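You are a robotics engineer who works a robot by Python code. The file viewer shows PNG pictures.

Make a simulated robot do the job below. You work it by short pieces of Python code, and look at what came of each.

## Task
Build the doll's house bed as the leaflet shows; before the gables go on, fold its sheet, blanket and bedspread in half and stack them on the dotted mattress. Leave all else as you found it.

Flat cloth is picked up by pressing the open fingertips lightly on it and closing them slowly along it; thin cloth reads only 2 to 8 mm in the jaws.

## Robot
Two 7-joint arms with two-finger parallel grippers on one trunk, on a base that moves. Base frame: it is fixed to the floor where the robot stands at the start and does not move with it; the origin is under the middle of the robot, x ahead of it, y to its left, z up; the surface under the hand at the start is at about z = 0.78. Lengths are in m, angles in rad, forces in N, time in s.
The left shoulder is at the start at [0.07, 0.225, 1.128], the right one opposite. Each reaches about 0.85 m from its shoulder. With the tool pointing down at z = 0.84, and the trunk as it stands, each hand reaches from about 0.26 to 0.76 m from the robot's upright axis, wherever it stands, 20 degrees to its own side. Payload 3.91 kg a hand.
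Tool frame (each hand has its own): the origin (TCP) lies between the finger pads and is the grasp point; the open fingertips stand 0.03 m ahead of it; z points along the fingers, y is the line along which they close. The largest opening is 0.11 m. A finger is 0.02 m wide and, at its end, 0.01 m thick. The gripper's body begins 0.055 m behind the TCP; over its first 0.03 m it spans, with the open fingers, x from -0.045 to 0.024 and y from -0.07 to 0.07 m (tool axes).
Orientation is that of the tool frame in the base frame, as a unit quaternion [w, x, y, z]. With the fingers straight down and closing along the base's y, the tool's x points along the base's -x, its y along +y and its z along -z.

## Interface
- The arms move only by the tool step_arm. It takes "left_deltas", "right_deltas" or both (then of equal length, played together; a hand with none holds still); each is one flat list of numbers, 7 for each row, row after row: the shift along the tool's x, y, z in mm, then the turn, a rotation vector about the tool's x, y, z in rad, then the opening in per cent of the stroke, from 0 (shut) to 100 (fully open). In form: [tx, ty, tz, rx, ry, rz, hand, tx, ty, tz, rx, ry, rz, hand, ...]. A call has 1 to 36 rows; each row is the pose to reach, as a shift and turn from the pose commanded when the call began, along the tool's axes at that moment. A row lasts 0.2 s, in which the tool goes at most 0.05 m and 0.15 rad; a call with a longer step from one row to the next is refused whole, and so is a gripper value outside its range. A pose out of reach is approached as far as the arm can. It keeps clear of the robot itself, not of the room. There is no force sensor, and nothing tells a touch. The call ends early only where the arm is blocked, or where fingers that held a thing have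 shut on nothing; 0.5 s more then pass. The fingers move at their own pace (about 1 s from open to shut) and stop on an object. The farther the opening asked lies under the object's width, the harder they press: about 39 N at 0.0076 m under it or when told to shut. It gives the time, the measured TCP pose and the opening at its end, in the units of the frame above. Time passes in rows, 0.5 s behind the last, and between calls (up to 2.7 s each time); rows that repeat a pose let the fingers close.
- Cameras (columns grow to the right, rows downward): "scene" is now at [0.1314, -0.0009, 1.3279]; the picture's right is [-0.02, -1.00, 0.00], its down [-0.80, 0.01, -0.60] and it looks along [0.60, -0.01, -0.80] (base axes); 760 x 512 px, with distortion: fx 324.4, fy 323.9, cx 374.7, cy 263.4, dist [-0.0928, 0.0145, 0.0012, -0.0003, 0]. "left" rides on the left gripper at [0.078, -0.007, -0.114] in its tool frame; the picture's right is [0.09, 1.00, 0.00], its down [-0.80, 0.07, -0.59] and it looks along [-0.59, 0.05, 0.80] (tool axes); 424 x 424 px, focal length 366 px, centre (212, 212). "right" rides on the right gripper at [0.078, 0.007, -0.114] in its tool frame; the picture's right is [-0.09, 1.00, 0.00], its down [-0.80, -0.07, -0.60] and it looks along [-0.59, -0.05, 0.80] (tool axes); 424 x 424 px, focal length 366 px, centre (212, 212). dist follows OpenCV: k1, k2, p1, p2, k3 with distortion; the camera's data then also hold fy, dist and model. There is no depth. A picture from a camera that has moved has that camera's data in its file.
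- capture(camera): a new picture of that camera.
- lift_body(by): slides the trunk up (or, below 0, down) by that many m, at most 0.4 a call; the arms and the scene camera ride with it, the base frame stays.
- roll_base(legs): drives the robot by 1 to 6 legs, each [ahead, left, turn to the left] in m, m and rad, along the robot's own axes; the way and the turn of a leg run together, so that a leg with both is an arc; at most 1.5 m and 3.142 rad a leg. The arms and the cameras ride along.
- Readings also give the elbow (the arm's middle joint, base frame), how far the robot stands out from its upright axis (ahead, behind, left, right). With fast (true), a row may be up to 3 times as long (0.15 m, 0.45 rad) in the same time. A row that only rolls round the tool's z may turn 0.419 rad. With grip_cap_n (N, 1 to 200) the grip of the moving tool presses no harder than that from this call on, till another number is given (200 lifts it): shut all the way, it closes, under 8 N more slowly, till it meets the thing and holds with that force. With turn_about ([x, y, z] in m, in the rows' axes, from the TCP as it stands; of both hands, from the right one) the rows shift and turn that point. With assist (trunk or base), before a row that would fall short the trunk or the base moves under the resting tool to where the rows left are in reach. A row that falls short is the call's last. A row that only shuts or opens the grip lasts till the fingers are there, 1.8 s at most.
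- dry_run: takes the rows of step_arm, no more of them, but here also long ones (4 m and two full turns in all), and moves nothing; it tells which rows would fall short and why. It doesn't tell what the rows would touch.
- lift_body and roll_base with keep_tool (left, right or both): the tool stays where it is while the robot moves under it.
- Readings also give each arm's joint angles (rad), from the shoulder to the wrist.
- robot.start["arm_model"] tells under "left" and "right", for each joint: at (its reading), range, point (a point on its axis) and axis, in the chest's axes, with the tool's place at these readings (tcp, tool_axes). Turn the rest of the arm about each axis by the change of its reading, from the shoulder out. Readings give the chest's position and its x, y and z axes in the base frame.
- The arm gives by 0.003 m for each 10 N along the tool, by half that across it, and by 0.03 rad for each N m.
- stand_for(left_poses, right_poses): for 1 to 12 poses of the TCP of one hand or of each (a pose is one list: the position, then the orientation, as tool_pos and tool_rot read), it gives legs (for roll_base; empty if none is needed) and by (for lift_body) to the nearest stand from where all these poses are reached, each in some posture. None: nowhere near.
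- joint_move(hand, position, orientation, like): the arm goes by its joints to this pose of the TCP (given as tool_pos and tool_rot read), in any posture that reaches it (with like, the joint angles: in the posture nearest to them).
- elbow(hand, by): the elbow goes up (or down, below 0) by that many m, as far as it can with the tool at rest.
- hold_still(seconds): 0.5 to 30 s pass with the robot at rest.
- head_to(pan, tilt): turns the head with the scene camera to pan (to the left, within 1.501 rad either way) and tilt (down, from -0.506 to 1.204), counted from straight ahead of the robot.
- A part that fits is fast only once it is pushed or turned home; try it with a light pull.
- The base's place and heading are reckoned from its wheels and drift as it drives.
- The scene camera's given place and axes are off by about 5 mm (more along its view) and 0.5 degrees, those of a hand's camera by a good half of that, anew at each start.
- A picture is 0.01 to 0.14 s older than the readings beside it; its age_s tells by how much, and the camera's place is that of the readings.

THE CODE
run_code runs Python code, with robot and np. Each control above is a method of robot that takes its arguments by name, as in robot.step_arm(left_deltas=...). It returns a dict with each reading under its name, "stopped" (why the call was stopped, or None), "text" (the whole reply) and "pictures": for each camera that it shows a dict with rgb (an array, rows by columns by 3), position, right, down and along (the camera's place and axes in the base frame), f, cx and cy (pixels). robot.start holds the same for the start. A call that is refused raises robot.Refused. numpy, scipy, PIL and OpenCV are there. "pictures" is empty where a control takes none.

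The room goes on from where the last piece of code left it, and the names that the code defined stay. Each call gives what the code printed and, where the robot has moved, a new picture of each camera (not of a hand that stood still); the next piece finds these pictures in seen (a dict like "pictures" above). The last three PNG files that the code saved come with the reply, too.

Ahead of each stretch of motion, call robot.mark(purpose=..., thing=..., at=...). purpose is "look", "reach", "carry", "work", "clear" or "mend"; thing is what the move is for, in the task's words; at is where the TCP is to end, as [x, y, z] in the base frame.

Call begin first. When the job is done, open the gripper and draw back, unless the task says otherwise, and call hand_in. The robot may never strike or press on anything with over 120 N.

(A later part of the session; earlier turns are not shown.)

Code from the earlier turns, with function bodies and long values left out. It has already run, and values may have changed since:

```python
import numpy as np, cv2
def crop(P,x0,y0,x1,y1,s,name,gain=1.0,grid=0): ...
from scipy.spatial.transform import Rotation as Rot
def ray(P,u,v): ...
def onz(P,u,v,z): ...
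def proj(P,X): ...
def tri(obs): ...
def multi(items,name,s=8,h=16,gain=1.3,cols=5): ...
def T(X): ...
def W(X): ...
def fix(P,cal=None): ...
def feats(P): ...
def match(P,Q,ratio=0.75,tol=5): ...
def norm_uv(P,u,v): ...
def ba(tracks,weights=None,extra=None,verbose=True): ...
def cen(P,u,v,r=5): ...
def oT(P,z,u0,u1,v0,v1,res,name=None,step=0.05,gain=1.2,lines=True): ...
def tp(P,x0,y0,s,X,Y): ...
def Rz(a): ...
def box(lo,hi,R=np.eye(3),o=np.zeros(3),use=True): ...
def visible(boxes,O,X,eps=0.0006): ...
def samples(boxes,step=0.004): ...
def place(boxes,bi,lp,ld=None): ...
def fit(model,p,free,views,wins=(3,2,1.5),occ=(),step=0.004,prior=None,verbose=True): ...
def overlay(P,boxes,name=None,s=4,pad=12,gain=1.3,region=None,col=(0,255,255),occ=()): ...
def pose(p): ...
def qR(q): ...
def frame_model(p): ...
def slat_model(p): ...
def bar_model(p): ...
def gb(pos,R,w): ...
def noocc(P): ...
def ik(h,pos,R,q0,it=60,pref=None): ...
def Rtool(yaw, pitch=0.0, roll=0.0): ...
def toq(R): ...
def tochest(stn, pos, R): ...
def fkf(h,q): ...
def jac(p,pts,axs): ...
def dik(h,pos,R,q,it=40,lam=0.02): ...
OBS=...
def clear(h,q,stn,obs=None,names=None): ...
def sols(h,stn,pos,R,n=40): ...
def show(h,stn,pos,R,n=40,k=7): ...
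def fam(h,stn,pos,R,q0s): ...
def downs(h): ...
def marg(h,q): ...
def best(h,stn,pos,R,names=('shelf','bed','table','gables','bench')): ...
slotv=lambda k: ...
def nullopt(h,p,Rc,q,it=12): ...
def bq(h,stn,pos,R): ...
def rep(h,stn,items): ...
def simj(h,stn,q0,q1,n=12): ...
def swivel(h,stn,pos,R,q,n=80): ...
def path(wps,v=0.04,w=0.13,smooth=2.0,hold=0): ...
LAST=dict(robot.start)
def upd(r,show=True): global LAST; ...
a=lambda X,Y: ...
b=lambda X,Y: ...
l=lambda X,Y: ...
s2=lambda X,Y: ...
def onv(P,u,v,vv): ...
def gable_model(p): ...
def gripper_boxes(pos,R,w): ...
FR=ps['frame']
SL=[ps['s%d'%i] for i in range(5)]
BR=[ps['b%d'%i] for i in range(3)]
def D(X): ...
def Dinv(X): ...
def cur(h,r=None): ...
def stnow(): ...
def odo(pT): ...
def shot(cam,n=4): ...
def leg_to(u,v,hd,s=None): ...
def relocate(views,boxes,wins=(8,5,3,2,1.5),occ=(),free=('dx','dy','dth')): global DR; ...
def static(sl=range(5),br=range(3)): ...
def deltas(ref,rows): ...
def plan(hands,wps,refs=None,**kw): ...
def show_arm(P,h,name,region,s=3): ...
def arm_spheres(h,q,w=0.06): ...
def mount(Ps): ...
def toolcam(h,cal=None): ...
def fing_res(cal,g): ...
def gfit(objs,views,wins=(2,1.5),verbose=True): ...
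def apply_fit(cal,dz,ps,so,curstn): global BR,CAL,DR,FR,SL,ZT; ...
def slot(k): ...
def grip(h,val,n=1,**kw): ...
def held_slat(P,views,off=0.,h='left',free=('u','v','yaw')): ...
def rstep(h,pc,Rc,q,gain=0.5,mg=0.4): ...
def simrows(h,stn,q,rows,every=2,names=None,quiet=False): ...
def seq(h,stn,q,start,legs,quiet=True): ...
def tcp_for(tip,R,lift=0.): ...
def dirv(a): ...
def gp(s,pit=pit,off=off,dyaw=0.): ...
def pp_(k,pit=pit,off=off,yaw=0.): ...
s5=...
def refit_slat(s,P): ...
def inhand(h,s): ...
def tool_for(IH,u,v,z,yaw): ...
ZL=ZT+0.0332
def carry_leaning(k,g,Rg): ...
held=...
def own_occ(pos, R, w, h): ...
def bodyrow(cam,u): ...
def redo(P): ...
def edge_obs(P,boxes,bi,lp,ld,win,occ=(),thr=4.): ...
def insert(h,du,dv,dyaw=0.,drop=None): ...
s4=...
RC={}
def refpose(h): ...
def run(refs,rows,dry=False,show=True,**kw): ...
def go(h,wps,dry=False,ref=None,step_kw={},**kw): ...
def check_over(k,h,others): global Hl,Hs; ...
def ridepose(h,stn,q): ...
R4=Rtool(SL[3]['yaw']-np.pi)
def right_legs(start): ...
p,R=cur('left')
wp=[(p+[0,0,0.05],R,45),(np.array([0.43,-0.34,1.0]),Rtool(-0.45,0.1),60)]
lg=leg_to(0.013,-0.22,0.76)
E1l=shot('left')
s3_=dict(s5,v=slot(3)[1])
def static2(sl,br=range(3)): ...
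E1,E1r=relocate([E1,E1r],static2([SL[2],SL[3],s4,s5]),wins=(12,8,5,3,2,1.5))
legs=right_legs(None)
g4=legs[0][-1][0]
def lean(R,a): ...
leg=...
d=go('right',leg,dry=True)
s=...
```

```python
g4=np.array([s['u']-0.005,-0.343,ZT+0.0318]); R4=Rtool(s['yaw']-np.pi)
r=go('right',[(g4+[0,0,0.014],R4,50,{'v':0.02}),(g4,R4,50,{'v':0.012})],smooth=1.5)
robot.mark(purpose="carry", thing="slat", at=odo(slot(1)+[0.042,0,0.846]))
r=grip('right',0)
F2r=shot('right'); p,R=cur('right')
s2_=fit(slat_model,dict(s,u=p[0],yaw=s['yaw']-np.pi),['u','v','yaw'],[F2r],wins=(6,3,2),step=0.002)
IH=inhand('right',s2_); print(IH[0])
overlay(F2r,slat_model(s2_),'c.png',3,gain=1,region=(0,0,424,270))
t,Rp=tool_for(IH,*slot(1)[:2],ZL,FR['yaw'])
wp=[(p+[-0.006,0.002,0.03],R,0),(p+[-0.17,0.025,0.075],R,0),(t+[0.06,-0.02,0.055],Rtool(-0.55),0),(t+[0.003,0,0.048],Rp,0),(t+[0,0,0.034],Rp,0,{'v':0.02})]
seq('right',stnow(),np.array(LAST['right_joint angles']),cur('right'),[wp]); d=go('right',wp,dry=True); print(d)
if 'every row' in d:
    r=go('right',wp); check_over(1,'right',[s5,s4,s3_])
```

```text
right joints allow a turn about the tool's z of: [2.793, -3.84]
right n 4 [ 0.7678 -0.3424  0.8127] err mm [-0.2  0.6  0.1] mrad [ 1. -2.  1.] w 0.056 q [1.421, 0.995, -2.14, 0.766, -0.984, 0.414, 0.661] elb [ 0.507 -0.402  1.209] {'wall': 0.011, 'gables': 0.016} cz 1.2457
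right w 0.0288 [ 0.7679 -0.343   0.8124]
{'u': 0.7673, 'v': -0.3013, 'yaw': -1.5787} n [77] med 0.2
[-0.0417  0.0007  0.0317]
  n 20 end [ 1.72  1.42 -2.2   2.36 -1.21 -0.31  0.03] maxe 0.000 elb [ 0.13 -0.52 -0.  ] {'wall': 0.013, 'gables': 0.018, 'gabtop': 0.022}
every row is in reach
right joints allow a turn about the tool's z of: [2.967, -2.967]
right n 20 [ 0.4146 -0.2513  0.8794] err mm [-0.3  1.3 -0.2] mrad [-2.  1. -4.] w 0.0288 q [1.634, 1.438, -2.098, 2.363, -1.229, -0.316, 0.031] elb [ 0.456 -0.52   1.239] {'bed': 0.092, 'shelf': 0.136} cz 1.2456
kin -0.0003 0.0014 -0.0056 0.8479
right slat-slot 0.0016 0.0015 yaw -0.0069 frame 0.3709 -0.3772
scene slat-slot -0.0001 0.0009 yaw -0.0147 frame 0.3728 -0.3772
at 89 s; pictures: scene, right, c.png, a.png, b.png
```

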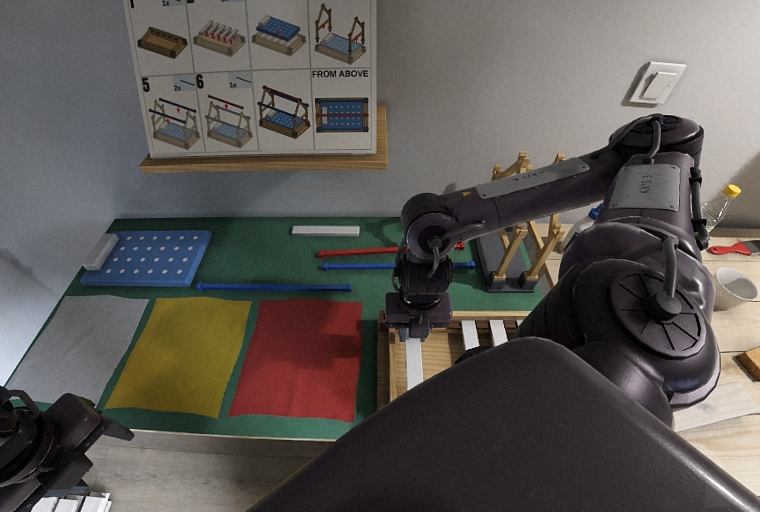

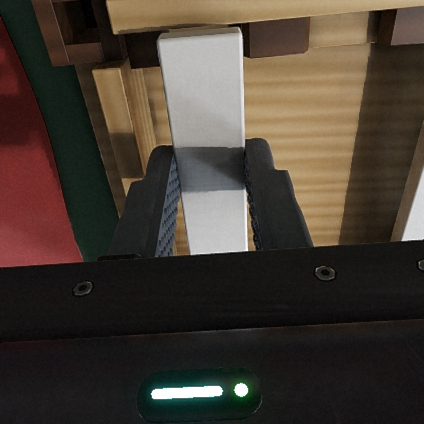

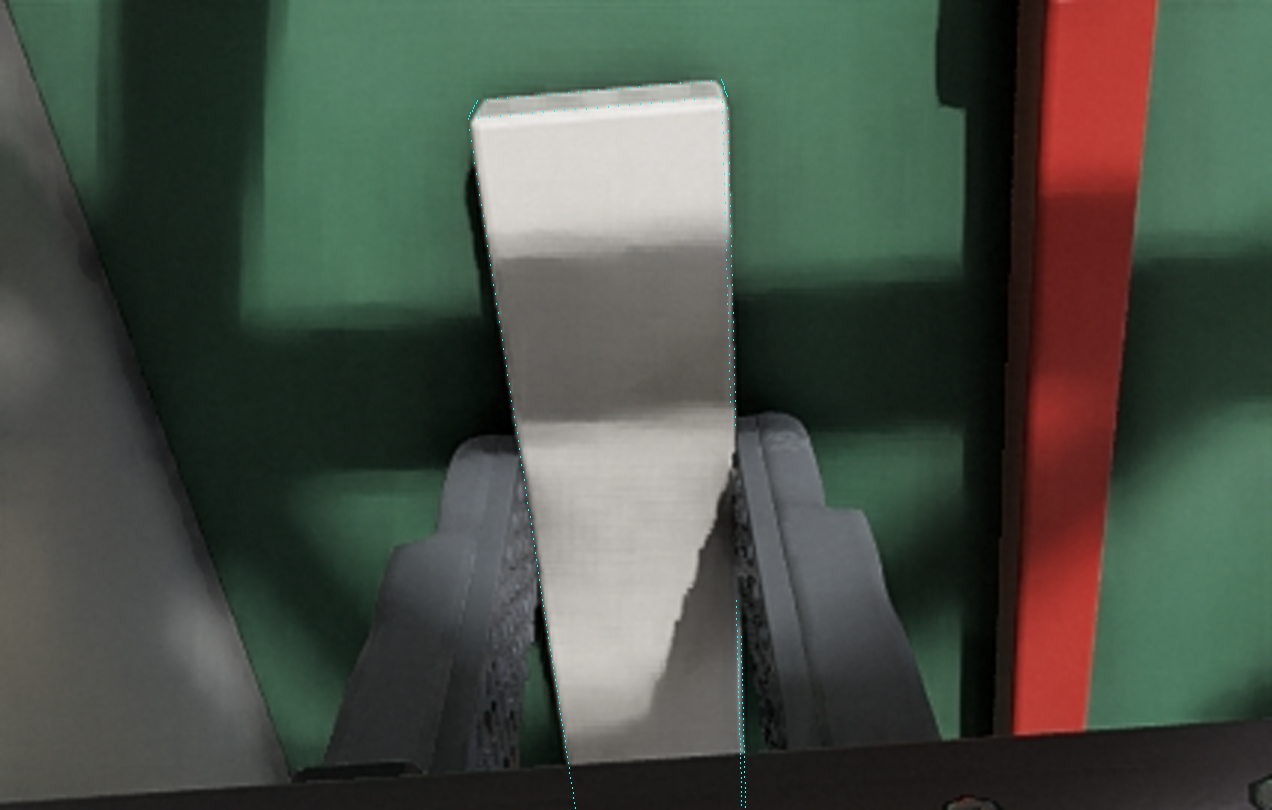

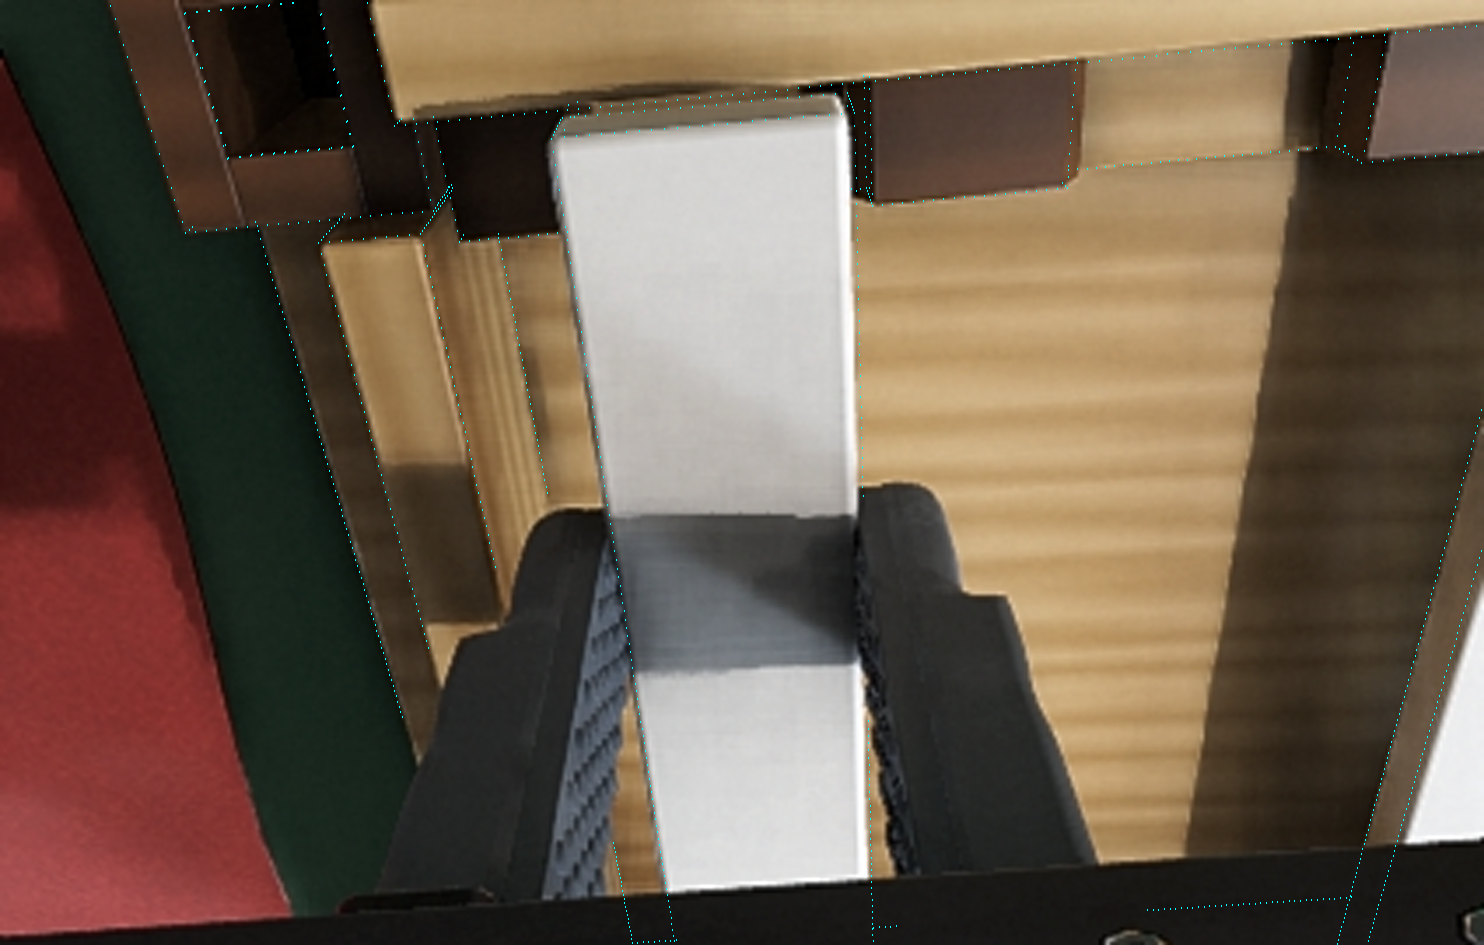

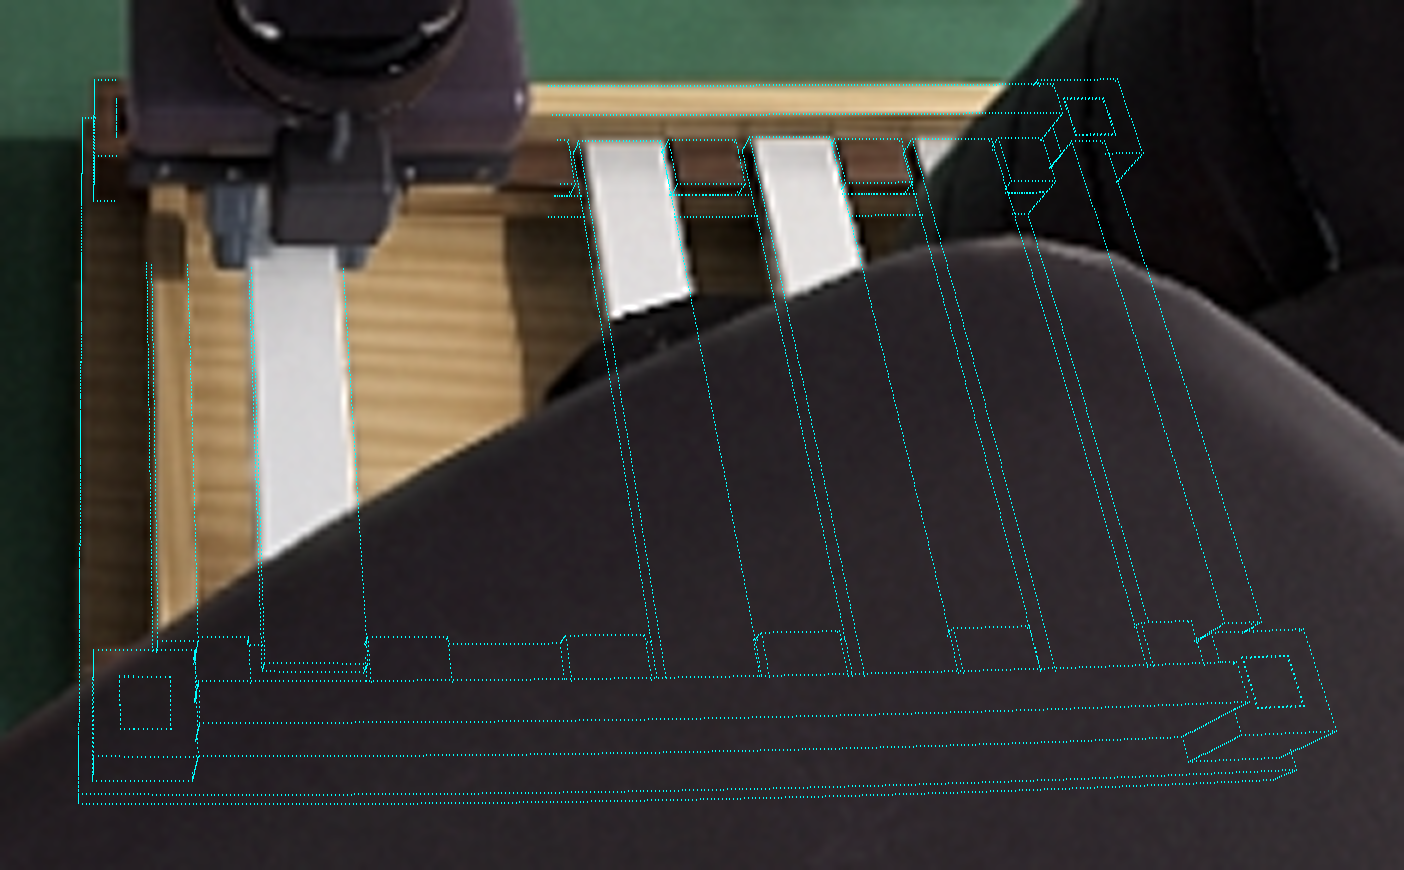

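```python
r=insert('right',-0.0015,-0.0013,0.007)
F4r=shot('right'); F4=shot('scene'); hs=held('right'); print(hs)
overlay(F4r,frame_model(dict(FR,u=0.3709))+slat_model(hs),'a.png',3.5,gain=1.2,region=(0,0,424,270))
```

```text
right joints allow a turn about the tool's z of: [2.967, -2.967]
right n 2 [ 0.413  -0.2526  0.875 ] err mm [ 0.  -0.2  0.1] mrad [-2.  3.  1.] w 0.0288 q [1.621, 1.438, -2.105, 2.358, -1.211, -0.328, 0.014] elb [ 0.456 -0.52   1.238] {'bed': 0.088, 'shelf': 0.137} cz 1.2456
at rail: err mm -0.1 -0.3
right joints allow a turn about the tool's z of: [2.967, -2.967]
right n 5 [ 0.4131 -0.2527  0.8462] err mm [ 0.1 -0.3  0.6] mrad [-2. -1.  1.] w 0.0288 q [1.543, 1.395, -2.138, 2.295, -1.105, -0.384, -0.035] elb [ 0.462 -0.51   1.233] {'bed': 0.059, 'table': 0.12} cz 1.2456
{'u': np.float64(0.3713368666505626), 'v': np.float64(-0.25384818108551765), 'yaw': np.float64(0.0026294140785844454), 'z': np.float64(0.8145998902328768), 'l': 0.095, 'w': 0.015, 'h': 0.01}
at 91 s; pictures: scene, right, a.png
```

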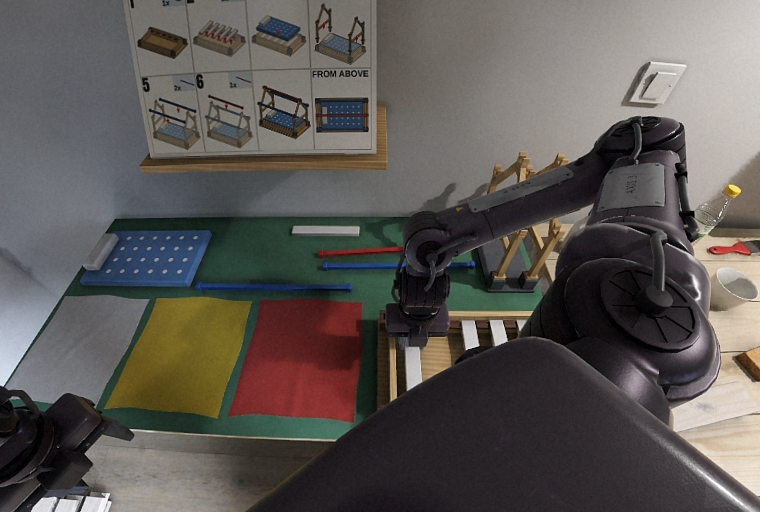

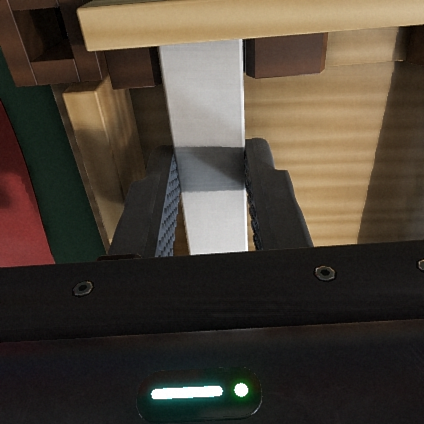

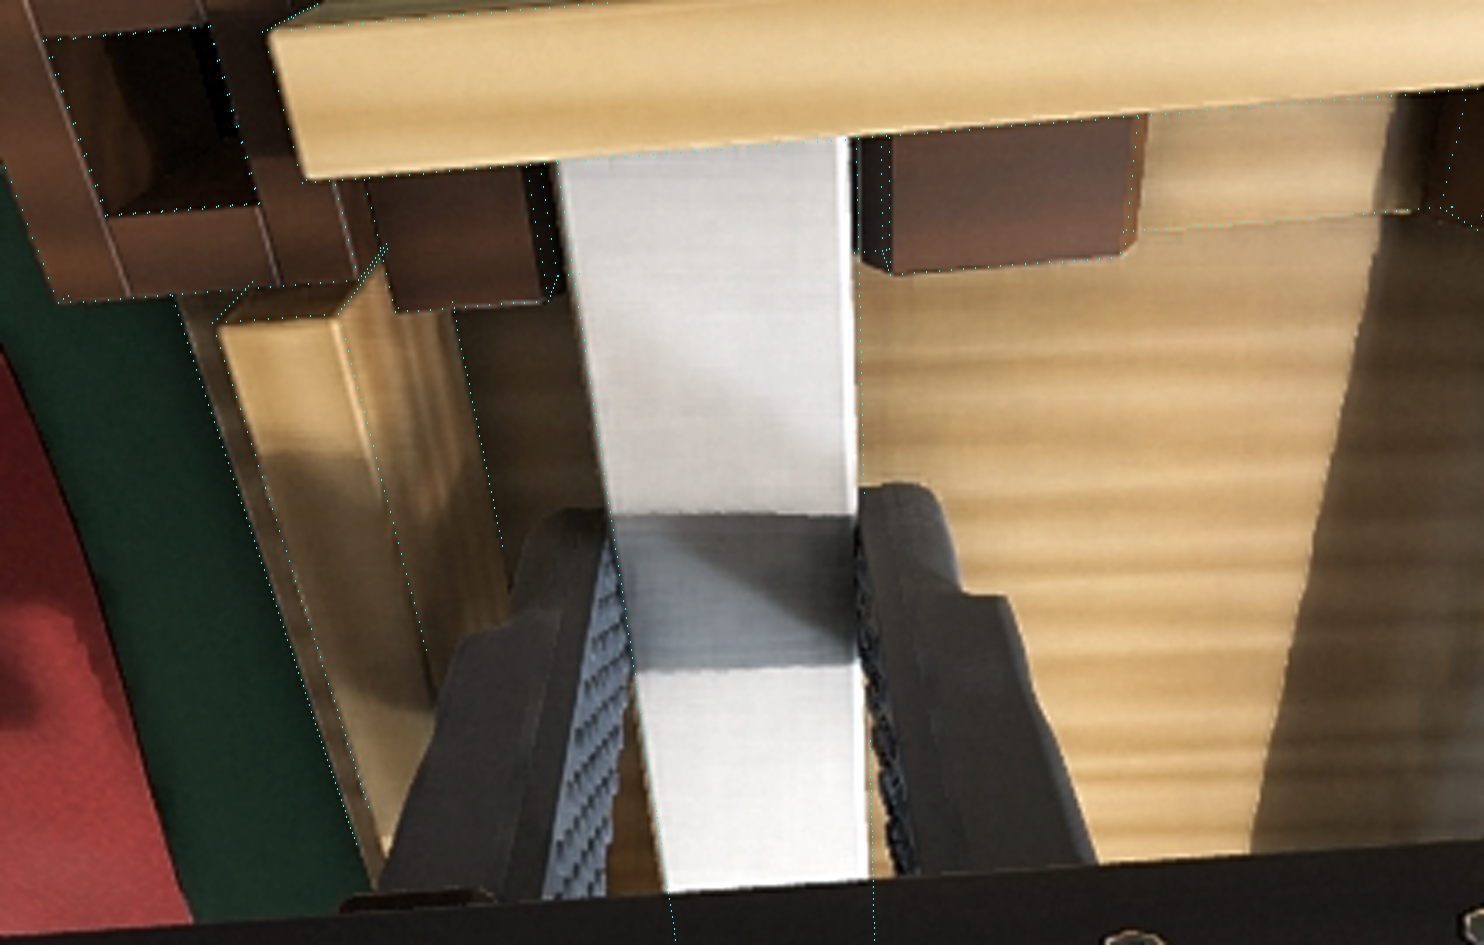

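```python
robot.mark(purpose="clear", thing="slat", at=odo(cur('right')[0]+[0,0,0.05]))
r=grip('right',37)
s1_=dict(s5,v=slot(1)[1])
s=SL[2]; R3=Rtool(s['yaw']-np.pi,-0.6)
g3=tcp_for([s['u']-0.007,s['v']-0.052,ZT+0.001],R3); p,R=cur('right')
leg=[(p+[0,0,0.045],R,40),(g3+[-0.23,-0.085,0.07],Rtool(-1.15,-0.42),50),(g3+[-0.10,-0.03,0.04],R3,50),(g3+[-0.01,-0.014,0.024],R3,50)]
seq('right',stnow(),np.array(LAST['right_joint angles']),cur('right'),[leg],quiet=False)
print(go('right',leg,dry=True))
```

```text
right w 0.0408 [ 0.4131 -0.253   0.8457]
0 [ 0.413 -0.253  0.856] [ 1.57  1.4  -2.13  2.31 -1.14 -0.36 -0.02] e0.000 [ 0.13 -0.52 -0.01] {'bed': 0.067, 'table': 0.128}
2 [ 0.424 -0.247  0.889] [ 1.69  1.45 -2.1   2.33 -1.23 -0.23  0.08] e0.000 [ 0.12 -0.52 -0.  ] {'bed': 0.1, 'shelf': 0.123}
4 [ 0.449 -0.234  0.888] [ 1.71  1.46 -2.11  2.22 -1.17 -0.11  0.2 ] e0.000 [ 0.12 -0.52 -0.  ] {'shelf': 0.095, 'bed': 0.097}
6 [ 0.474 -0.221  0.886] [ 1.72  1.46 -2.11  2.11 -1.1  -0.    0.33] e0.000 [ 0.12 -0.52 -0.  ] {'shelf': 0.073, 'bed': 0.093}
8 [ 0.499 -0.208  0.885] [ 1.7   1.45 -2.1   2.02 -1.02  0.09  0.49] e0.000 [ 0.12 -0.52 -0.  ] {'shelf': 0.058, 'bed': 0.089}
10 [ 0.524 -0.194  0.883] [ 1.68  1.44 -2.09  1.93 -0.92  0.16  0.67] e0.000 [ 0.12 -0.52 -0.  ] {'shelf': 0.051, 'bed': 0.086}
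12 [ 0.574 -0.172  0.873] [ 1.62  1.37 -2.09  1.77 -0.76  0.24  0.84] e0.000 [ 0.14 -0.52 -0.01] {'shelf': 0.04, 'leaf': 0.084}
14 [ 0.644 -0.143  0.857] [ 1.52  1.24 -2.07  1.52 -0.54  0.32  1.04] e0.000 [ 0.18 -0.5  -0.01] {'shelf': 0.034, 'leaf': 0.083}
16 [ 0.717 -0.124  0.843] [ 1.43  1.05 -2.05  1.17 -0.45  0.49  1.1 ] e0.000 [ 0.23 -0.48 -0.03] {'shelf': 0.025, 'wall': 0.061}
18 [ 0.754 -0.118  0.836] [ 1.38  0.91 -2.06  0.91 -0.43  0.62  1.1 ] e0.000 [ 0.26 -0.45 -0.05] {'shelf': 0.021, 'wall': 0.024}
every row is in reach
at 92 s; pictures: scene, right
```

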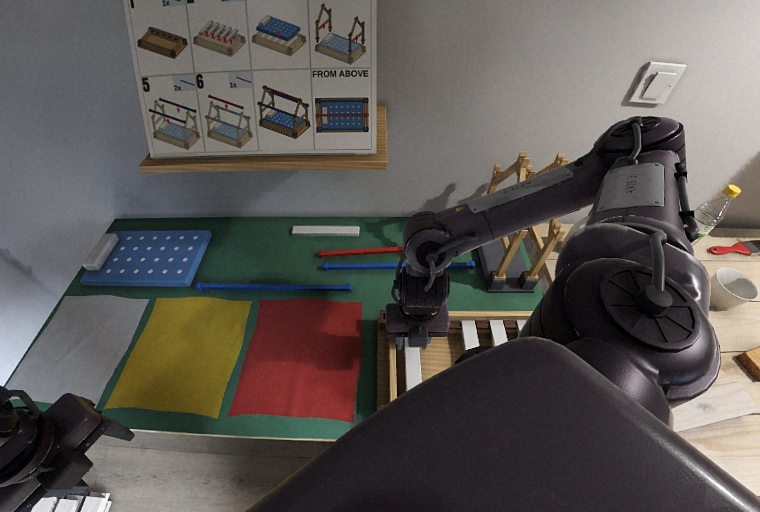

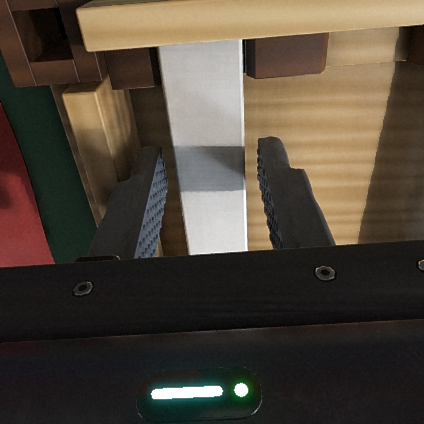

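```python
robot.mark(purpose="reach", thing="slat", at=odo(g3))
r=go('right',leg)
G1r=shot('right'); G1s=shot('scene')
s=fit(slat_model,SL[2],['u','v','yaw'],[G1r],wins=(8,4,2),step=0.002,prior=dict(u=0.003,v=0.003,yaw=0.02)); print(SL[2])
overlay(G1r,slat_model(s)+bar_model(BR[2]),'a.png',3,gain=1.2,region=(0,0,424,270))
```

```text
right joints allow a turn about the tool's z of: [2.967, -4.363]
right n 19 [ 0.7551 -0.1185  0.8352] err mm [ 0.6 -1.  -0.7] mrad [2. 2. 3.] w 0.0548 q [1.365, 0.935, -1.991, 0.923, -0.483, 0.602, 1.049] elb [ 0.508 -0.385  1.199] {'shelf': 0.019, 'wall': 0.024} cz 1.2458
{'u': 0.7702, 'v': -0.033, 'yaw': 1.5602} n [151] med 0.28
{'u': np.float64(0.7716361325407859), 'v': np.float64(-0.034613823895205974), 'yaw': np.float64(1.5620400177570168), 'z': np.float64(0.7808225069590854), 'l': 0.095, 'w': 0.015, 'h': 0.01}
at 96 s; pictures: scene, right, a.png
```

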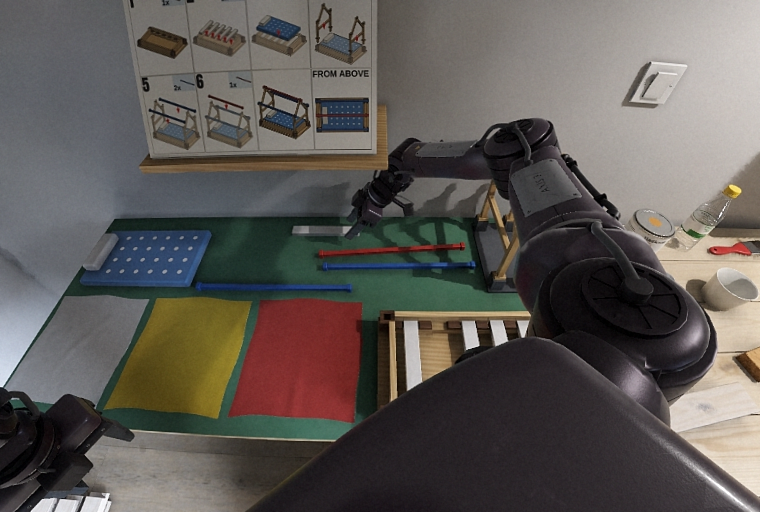

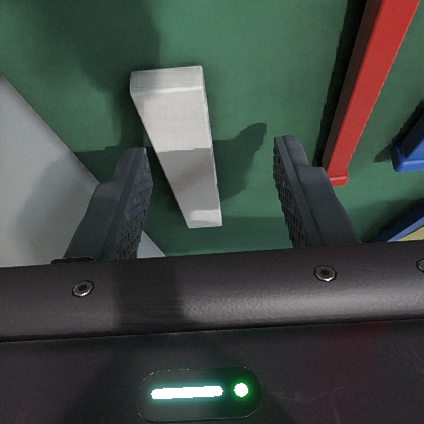

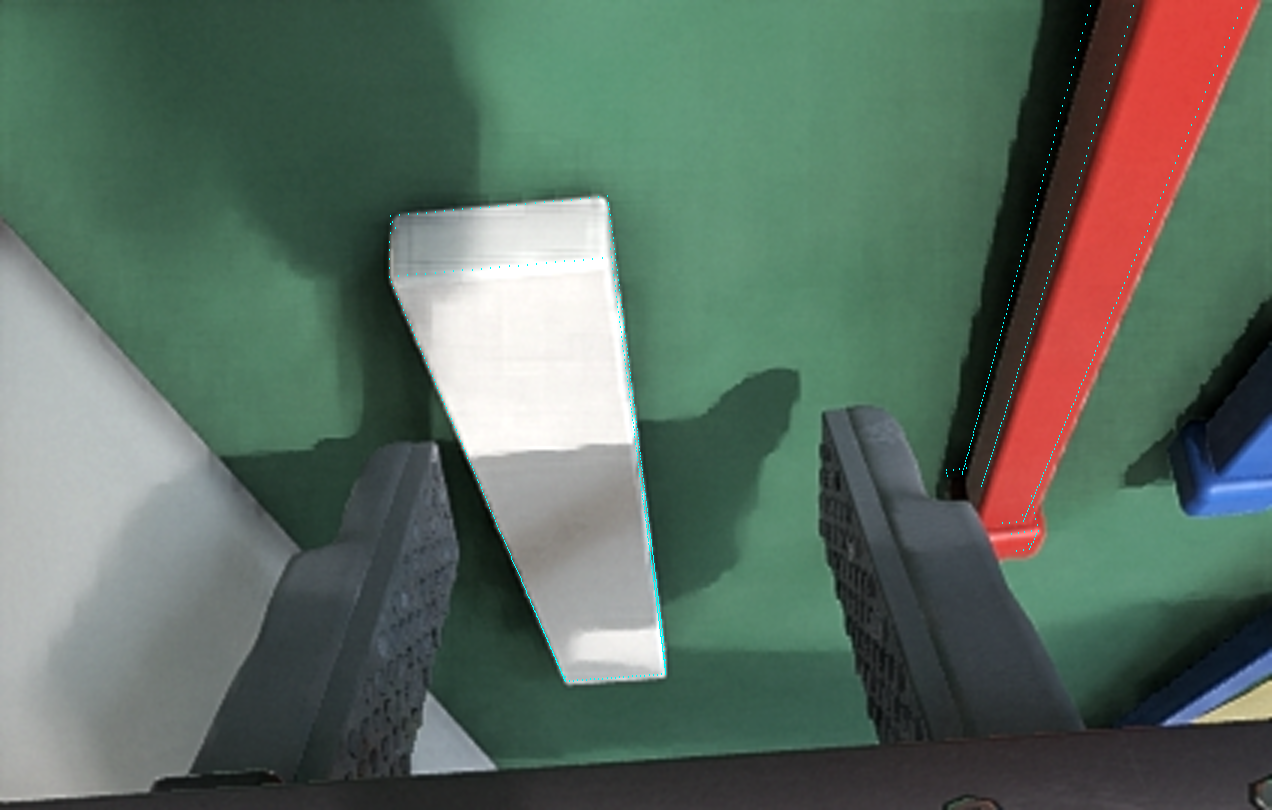

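```python
R3=Rtool(s['yaw']-np.pi,-0.6); g3=tcp_for([s['u']-0.004,s['v']-0.053,ZT+0.001],R3)
r=go('right',[(g3+[0,-0.008,0.017],R3,50,{'v':0.012}),(g3,R3,50,{'v':0.012})],smooth=1.2)
robot.mark(purpose="carry", thing="slat", at=odo(slot(2)+[0.07,0,0.846]))
r=grip('right',0)
G2r=shot('right'); p,R=cur('right')
s2_=fit(slat_model,dict(s,u=p[0]+0.0005,yaw=s['yaw']-np.pi),['u','v','yaw','z'],[G2r],wins=(7,4,2),step=0.002,prior=dict(z=0.002))
IH=inhand('right',s2_); print(IH[0])
overlay(G2r,slat_model(s2_),'c.png',3,gain=1,region=(0,0,424,270))
t,Rp=tool_for(IH,*slot(2)[:2],ZL,FR['yaw'])
wp=[(p+[-0.008,-0.01,0.022],R,0),(p+[-0.10,-0.05,0.04],R,0),(p+[-0.21,-0.125,0.078],Rtool(-1.15,-0.6),0),(t+[0.004,0,0.05],Rp,0),(t+[0,0,0.034],Rp,0,{'v':0.02})]
seq('right',stnow(),np.array(LAST['right_joint angles']),cur('right'),[wp],quiet=False); d=go('right',wp,dry=True); print(d)
refs,rows=plan(['right'],wp)
for p_,R_,_ in rows['right'][::2]:
    c=p_+R_@IH[0]; a=(R_@IH[1])[:,0]; print((c-0.095*a).round(3),(c+0.095*a).round(3))
```

```text
right joints allow a turn about the tool's z of: [2.618, -4.538]
right n 4 [ 0.7666 -0.1022  0.8136] err mm [0.6 0.7 1.7] mrad [3. 1. 3.] w 0.0548 q [1.29, 0.81, -1.981, 0.733, -0.447, 0.665, 1.061] elb [ 0.507 -0.35   1.177] {'wall': 0.012, 'shelf': 0.027} cz 1.2458
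right w 0.0288 [ 0.7662 -0.1016  0.8132]
{'u': 0.7662, 'v': -0.0332, 'yaw': -1.5816, 'z': 0.7821} n [113] med 0.28
[-0.0387  0.0007  0.0644]
0 [ 0.762 -0.106  0.821] [ 1.3   0.83 -1.98  0.78 -0.46  0.65  1.06] e0.000 [ 0.27 -0.44 -0.06] {'wall': 0.016, 'shelf': 0.025}
2 [ 0.712 -0.132  0.844] [ 1.38  1.09 -1.96  1.2  -0.51  0.46  1.05] e0.000 [ 0.22 -0.48 -0.04] {'shelf': 0.03, 'wall': 0.066}
4 [ 0.646 -0.166  0.861] [ 1.45  1.32 -1.98  1.53 -0.56  0.37  0.96] e0.000 [ 0.16 -0.51 -0.02] {'shelf': 0.06, 'gabtop': 0.097}
6 [ 0.585 -0.207  0.881] [ 1.53  1.5  -2.    1.72 -0.74  0.41  0.7 ] e0.000 [ 0.11 -0.52 -0.01] {'shelf': 0.09, 'gabtop': 0.096}
8 [ 0.543 -0.237  0.892] [ 1.56  1.57 -1.99  1.79 -0.92  0.47  0.43] e0.000 [ 0.08 -0.53 -0.01] {'gabtop': 0.092, 'gables': 0.092}
10 [ 0.519 -0.256  0.893] [ 1.56  1.55 -1.98  1.78 -1.07  0.51  0.16] e0.000 [ 0.09 -0.52 -0.01] {'bed': 0.091, 'gables': 0.094}
12 [ 0.495 -0.275  0.893] [ 1.58  1.53 -2.    1.78 -1.22  0.51 -0.09] e0.000 [ 0.1  -0.52 -0.01] {'shelf': 0.086, 'bed': 0.09}
14 [ 0.471 -0.294  0.894] [ 1.62  1.5  -2.04  1.82 -1.34  0.48 -0.31] e0.000 [ 0.1  -0.52 -0.01] {'shelf': 0.074, 'bed': 0.089}
16 [ 0.449 -0.311  0.891] [ 1.66  1.48 -2.11  1.87 -1.4   0.42 -0.47] e0.000 [ 0.11 -0.52 -0.01] {'shelf': 0.066, 'bed': 0.085}
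18 [ 0.441 -0.315  0.879] [ 1.69  1.46 -2.19  1.88 -1.37  0.41 -0.49] e0.000 [ 0.12 -0.52 -0.01] {'shelf': 0.066, 'bed': 0.074}
every row is in reach
[0.763 0.058 0.79 ] [ 0.761 -0.132  0.79 ]
[0.713 0.032 0.813] [ 0.711 -0.158  0.813]
[ 0.632 -0.003  0.829] [ 0.647 -0.193  0.829]
[ 0.534 -0.052  0.85 ] [ 0.592 -0.233  0.85 ]
[ 0.457 -0.098  0.86 ] [ 0.557 -0.26   0.861]
[ 0.401 -0.143  0.861] [ 0.538 -0.275  0.861]
[ 0.353 -0.195  0.862] [ 0.518 -0.289  0.862]
[ 0.313 -0.252  0.863] [ 0.497 -0.302  0.863]
[ 0.285 -0.305  0.86 ] [ 0.475 -0.313  0.86 ]
[ 0.278 -0.315  0.848] [ 0.468 -0.316  0.848]
at 99 s; pictures: scene, right, c.png
```

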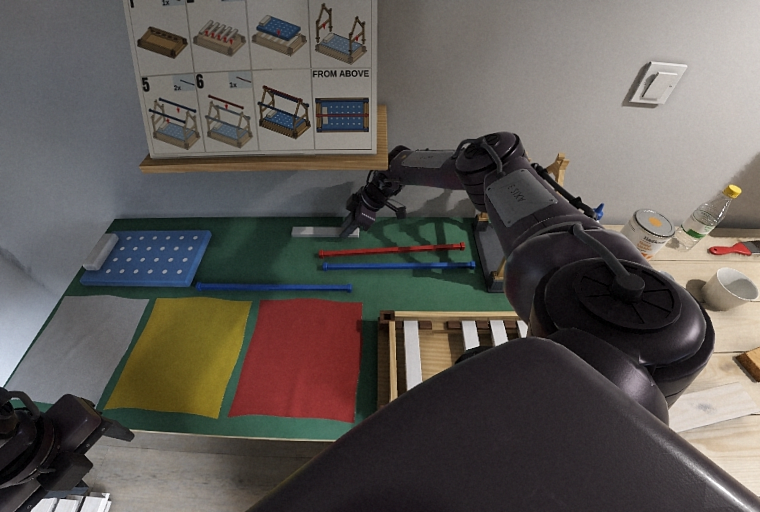

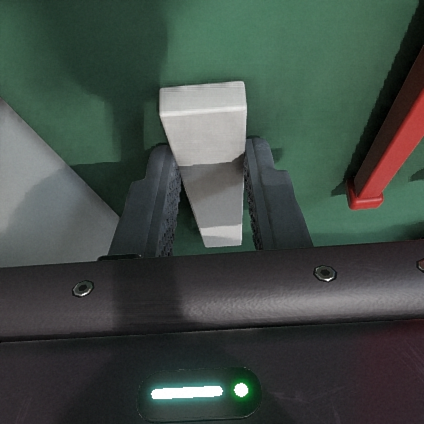

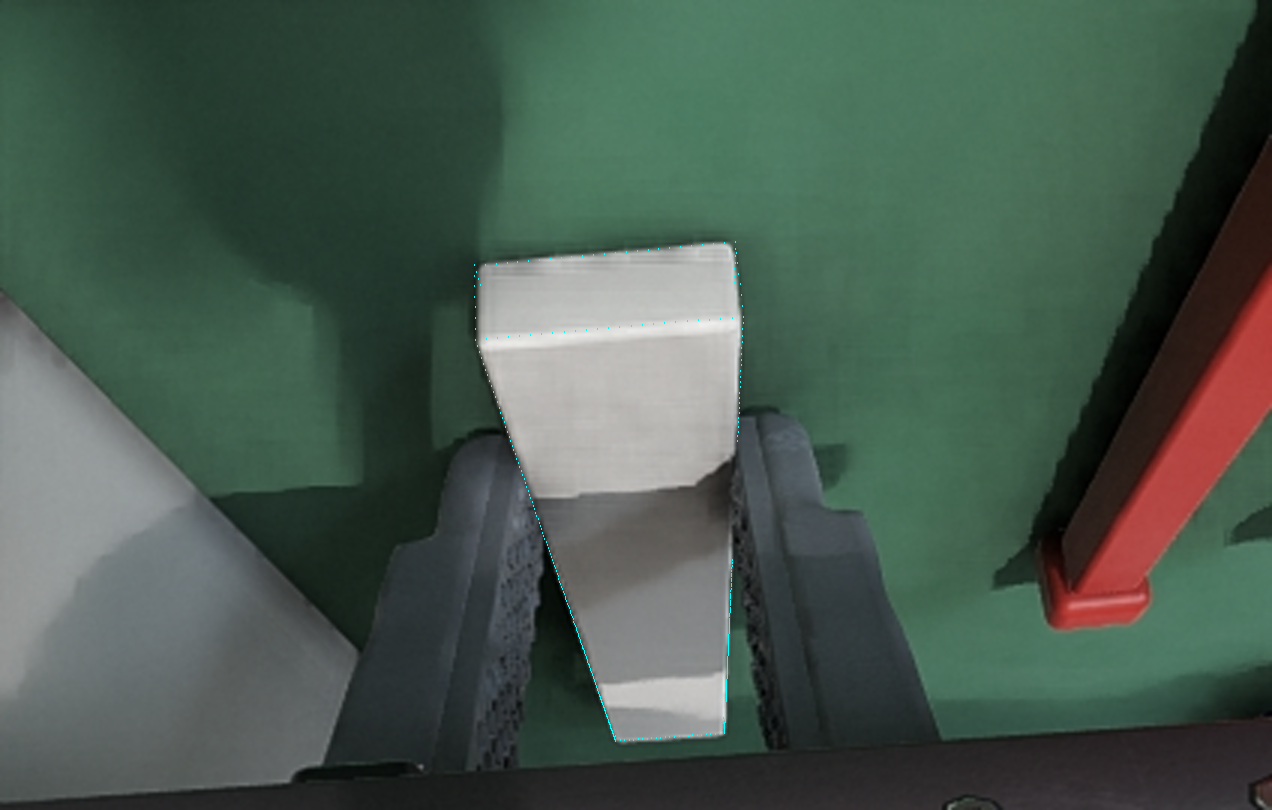

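```python
r=go('right',wp); check_over(2,'right',[s5,s4,s3_,s1_])
```

```text
right joints allow a turn about the tool's z of: [3.491, -2.443]
right n 19 [ 0.4404 -0.3142  0.8785] err mm [-1.   0.6 -0.7] mrad [-0. -2. -5.] w 0.0288 q [1.548, 1.48, -2.026, 1.885, -1.388, 0.387, -0.492] elb [ 0.448 -0.53   1.236] {'shelf': 0.069, 'bed': 0.075} cz 1.2456
kin -0.0009 0.0009 -0.0064 0.8472
right slat-slot 0.0044 -0.0002 yaw -0.008 frame 0.3678 -0.376
scene slat-slot 0.0039 0.0007 yaw -0.0038 frame 0.3731 -0.3774
at 104 s; pictures: scene, right, a.png, b.png
```

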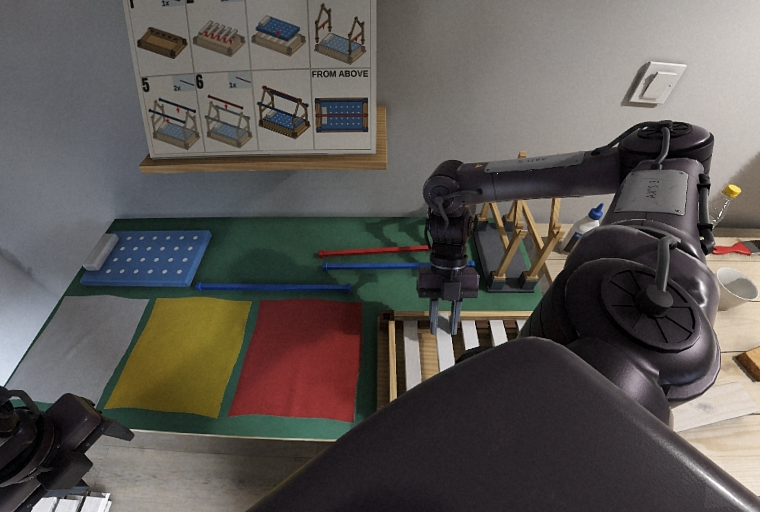

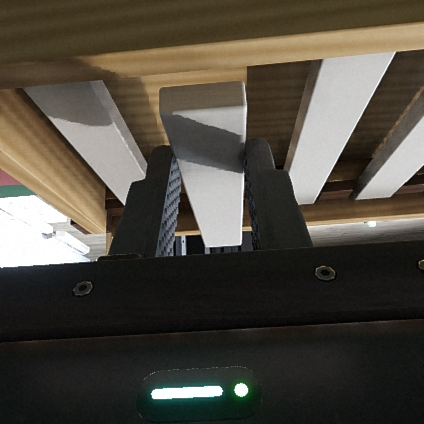

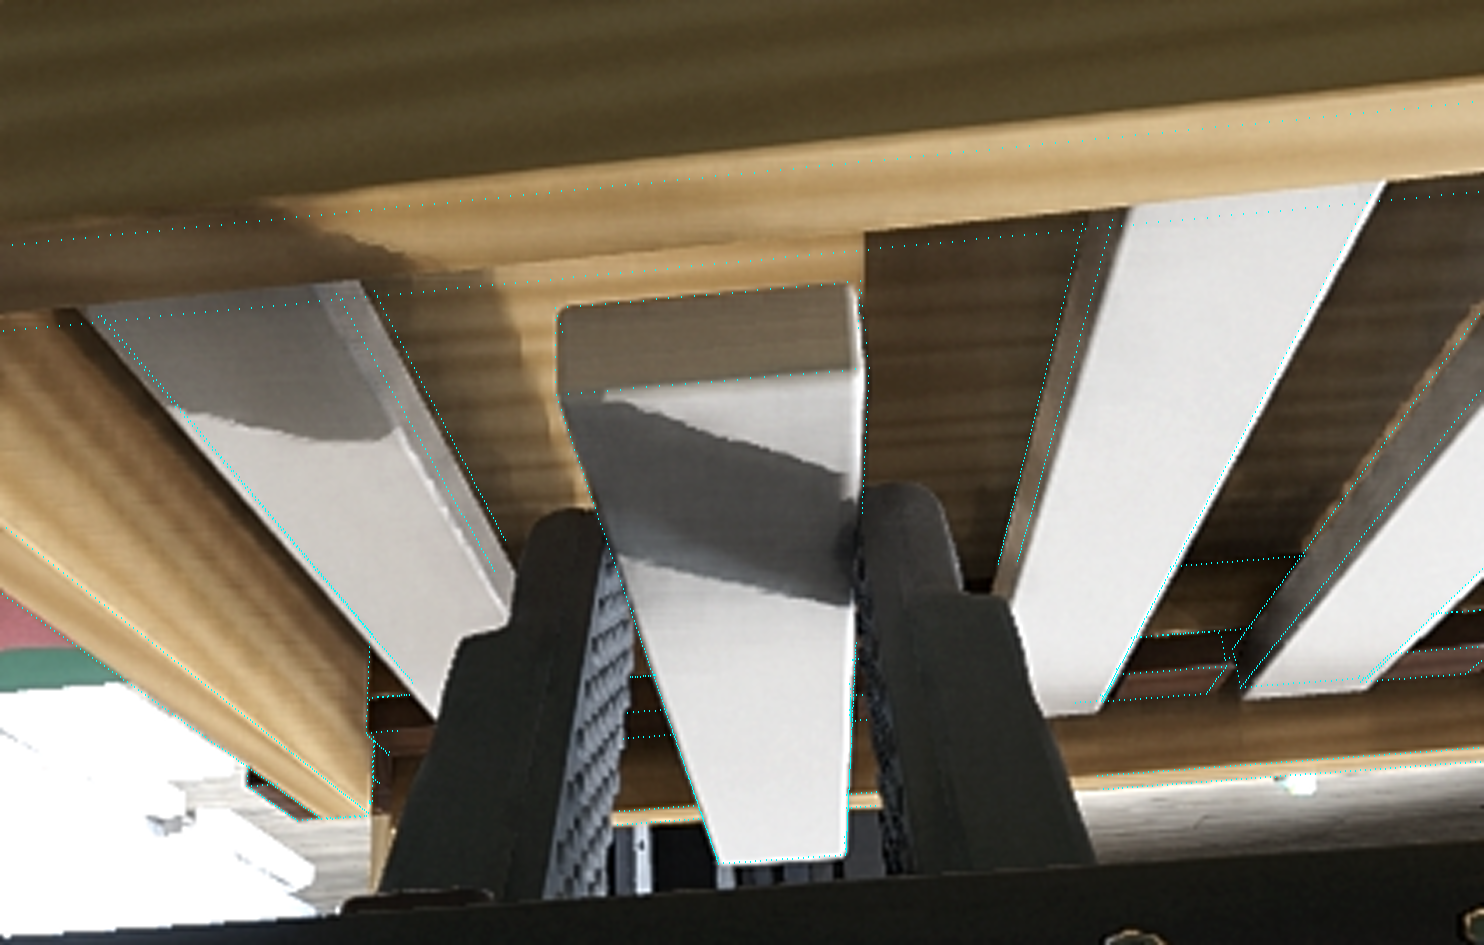

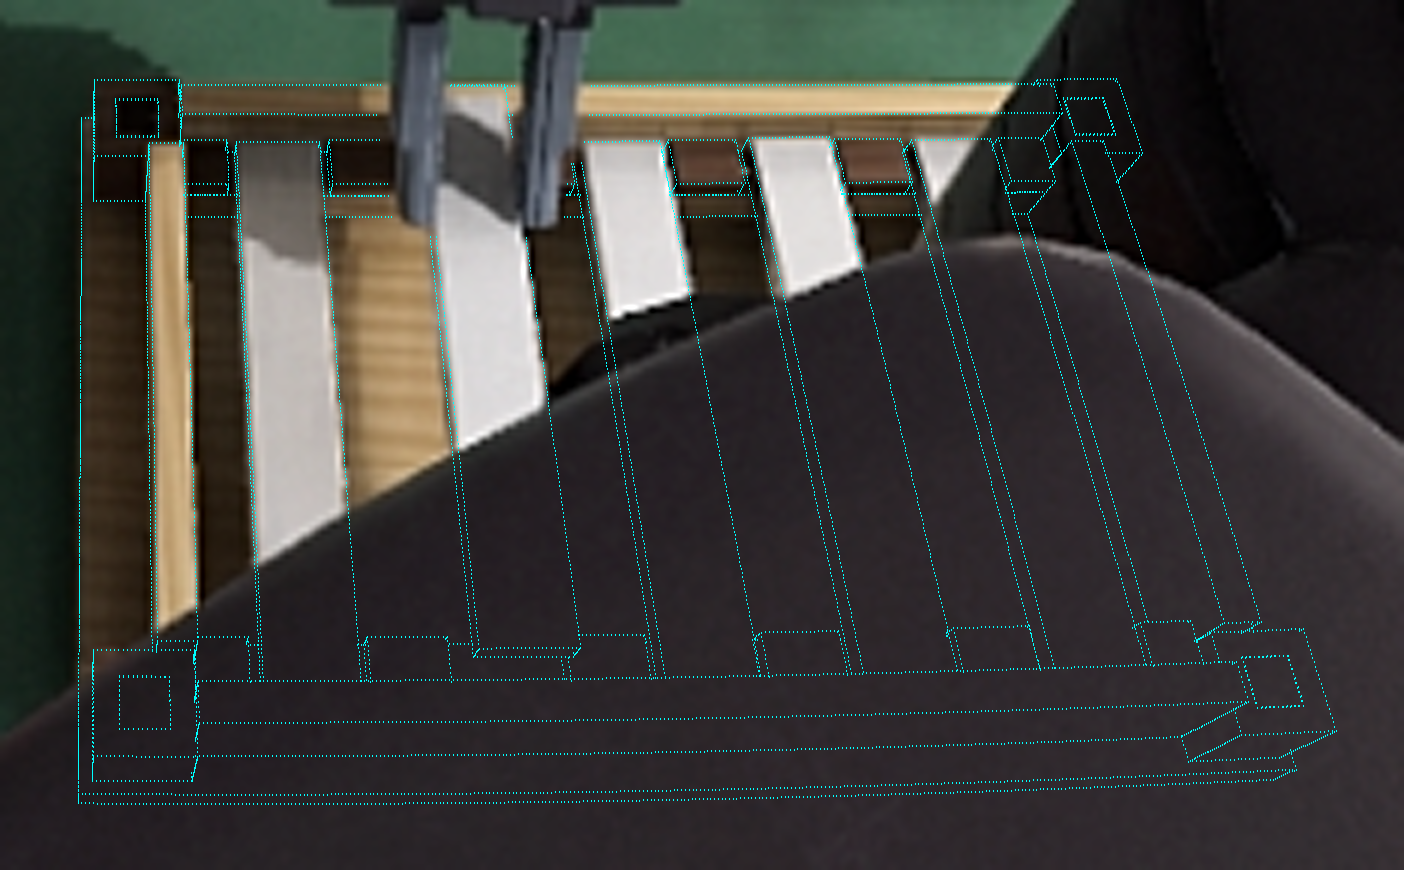

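```python
hs=held('right'); occ=sum([slat_model(o) for o in (s5,s4,s3_,s1_,hs)],[])
f=fit(frame_model,dict(FR,u=0.371,z=ZT+0.001),['u','v','z'],[Hl],wins=(7,4,2.5),step=0.001,occ=occ)
a=fit(slat_model,hs,['u','v','z','yaw'],[Hl],wins=(3,2),step=0.001)
print(a['u']-f['u'],a['v']-f['v']-FR['pitch'],a['z']-f['z'])
overlay(Hl,frame_model(f)+slat_model(a),'a.png',3.5,gain=1.2,region=(0,0,424,270))
crop(Hs,420,300,470,345,20,'b.png',1.5,5)
print(proj(Hs,W([[hs['u']+0.095,hs['v'],hs['z']+0.01],[FR['u']+FR['ri'],hs['v'],ZT+0.06],[FR['u']+FR['ro'],hs['v'],ZT+0.06]])))
```

```text
{'u': 0.3719, 'v': -0.3771, 'z': 0.7822} n [473] med 0.46
{'u': 0.3734, 'v': -0.3144, 'z': 0.8481, 'yaw': -0.0093} n [165] med 0.22
0.00149228507502136 0.000761874161921236 0.06596356608828136
[[440.5068 312.5953]
 [439.1891 315.6595]
 [438.5768 310.7837]]
at 104 s; pictures: a.png, b.png
```

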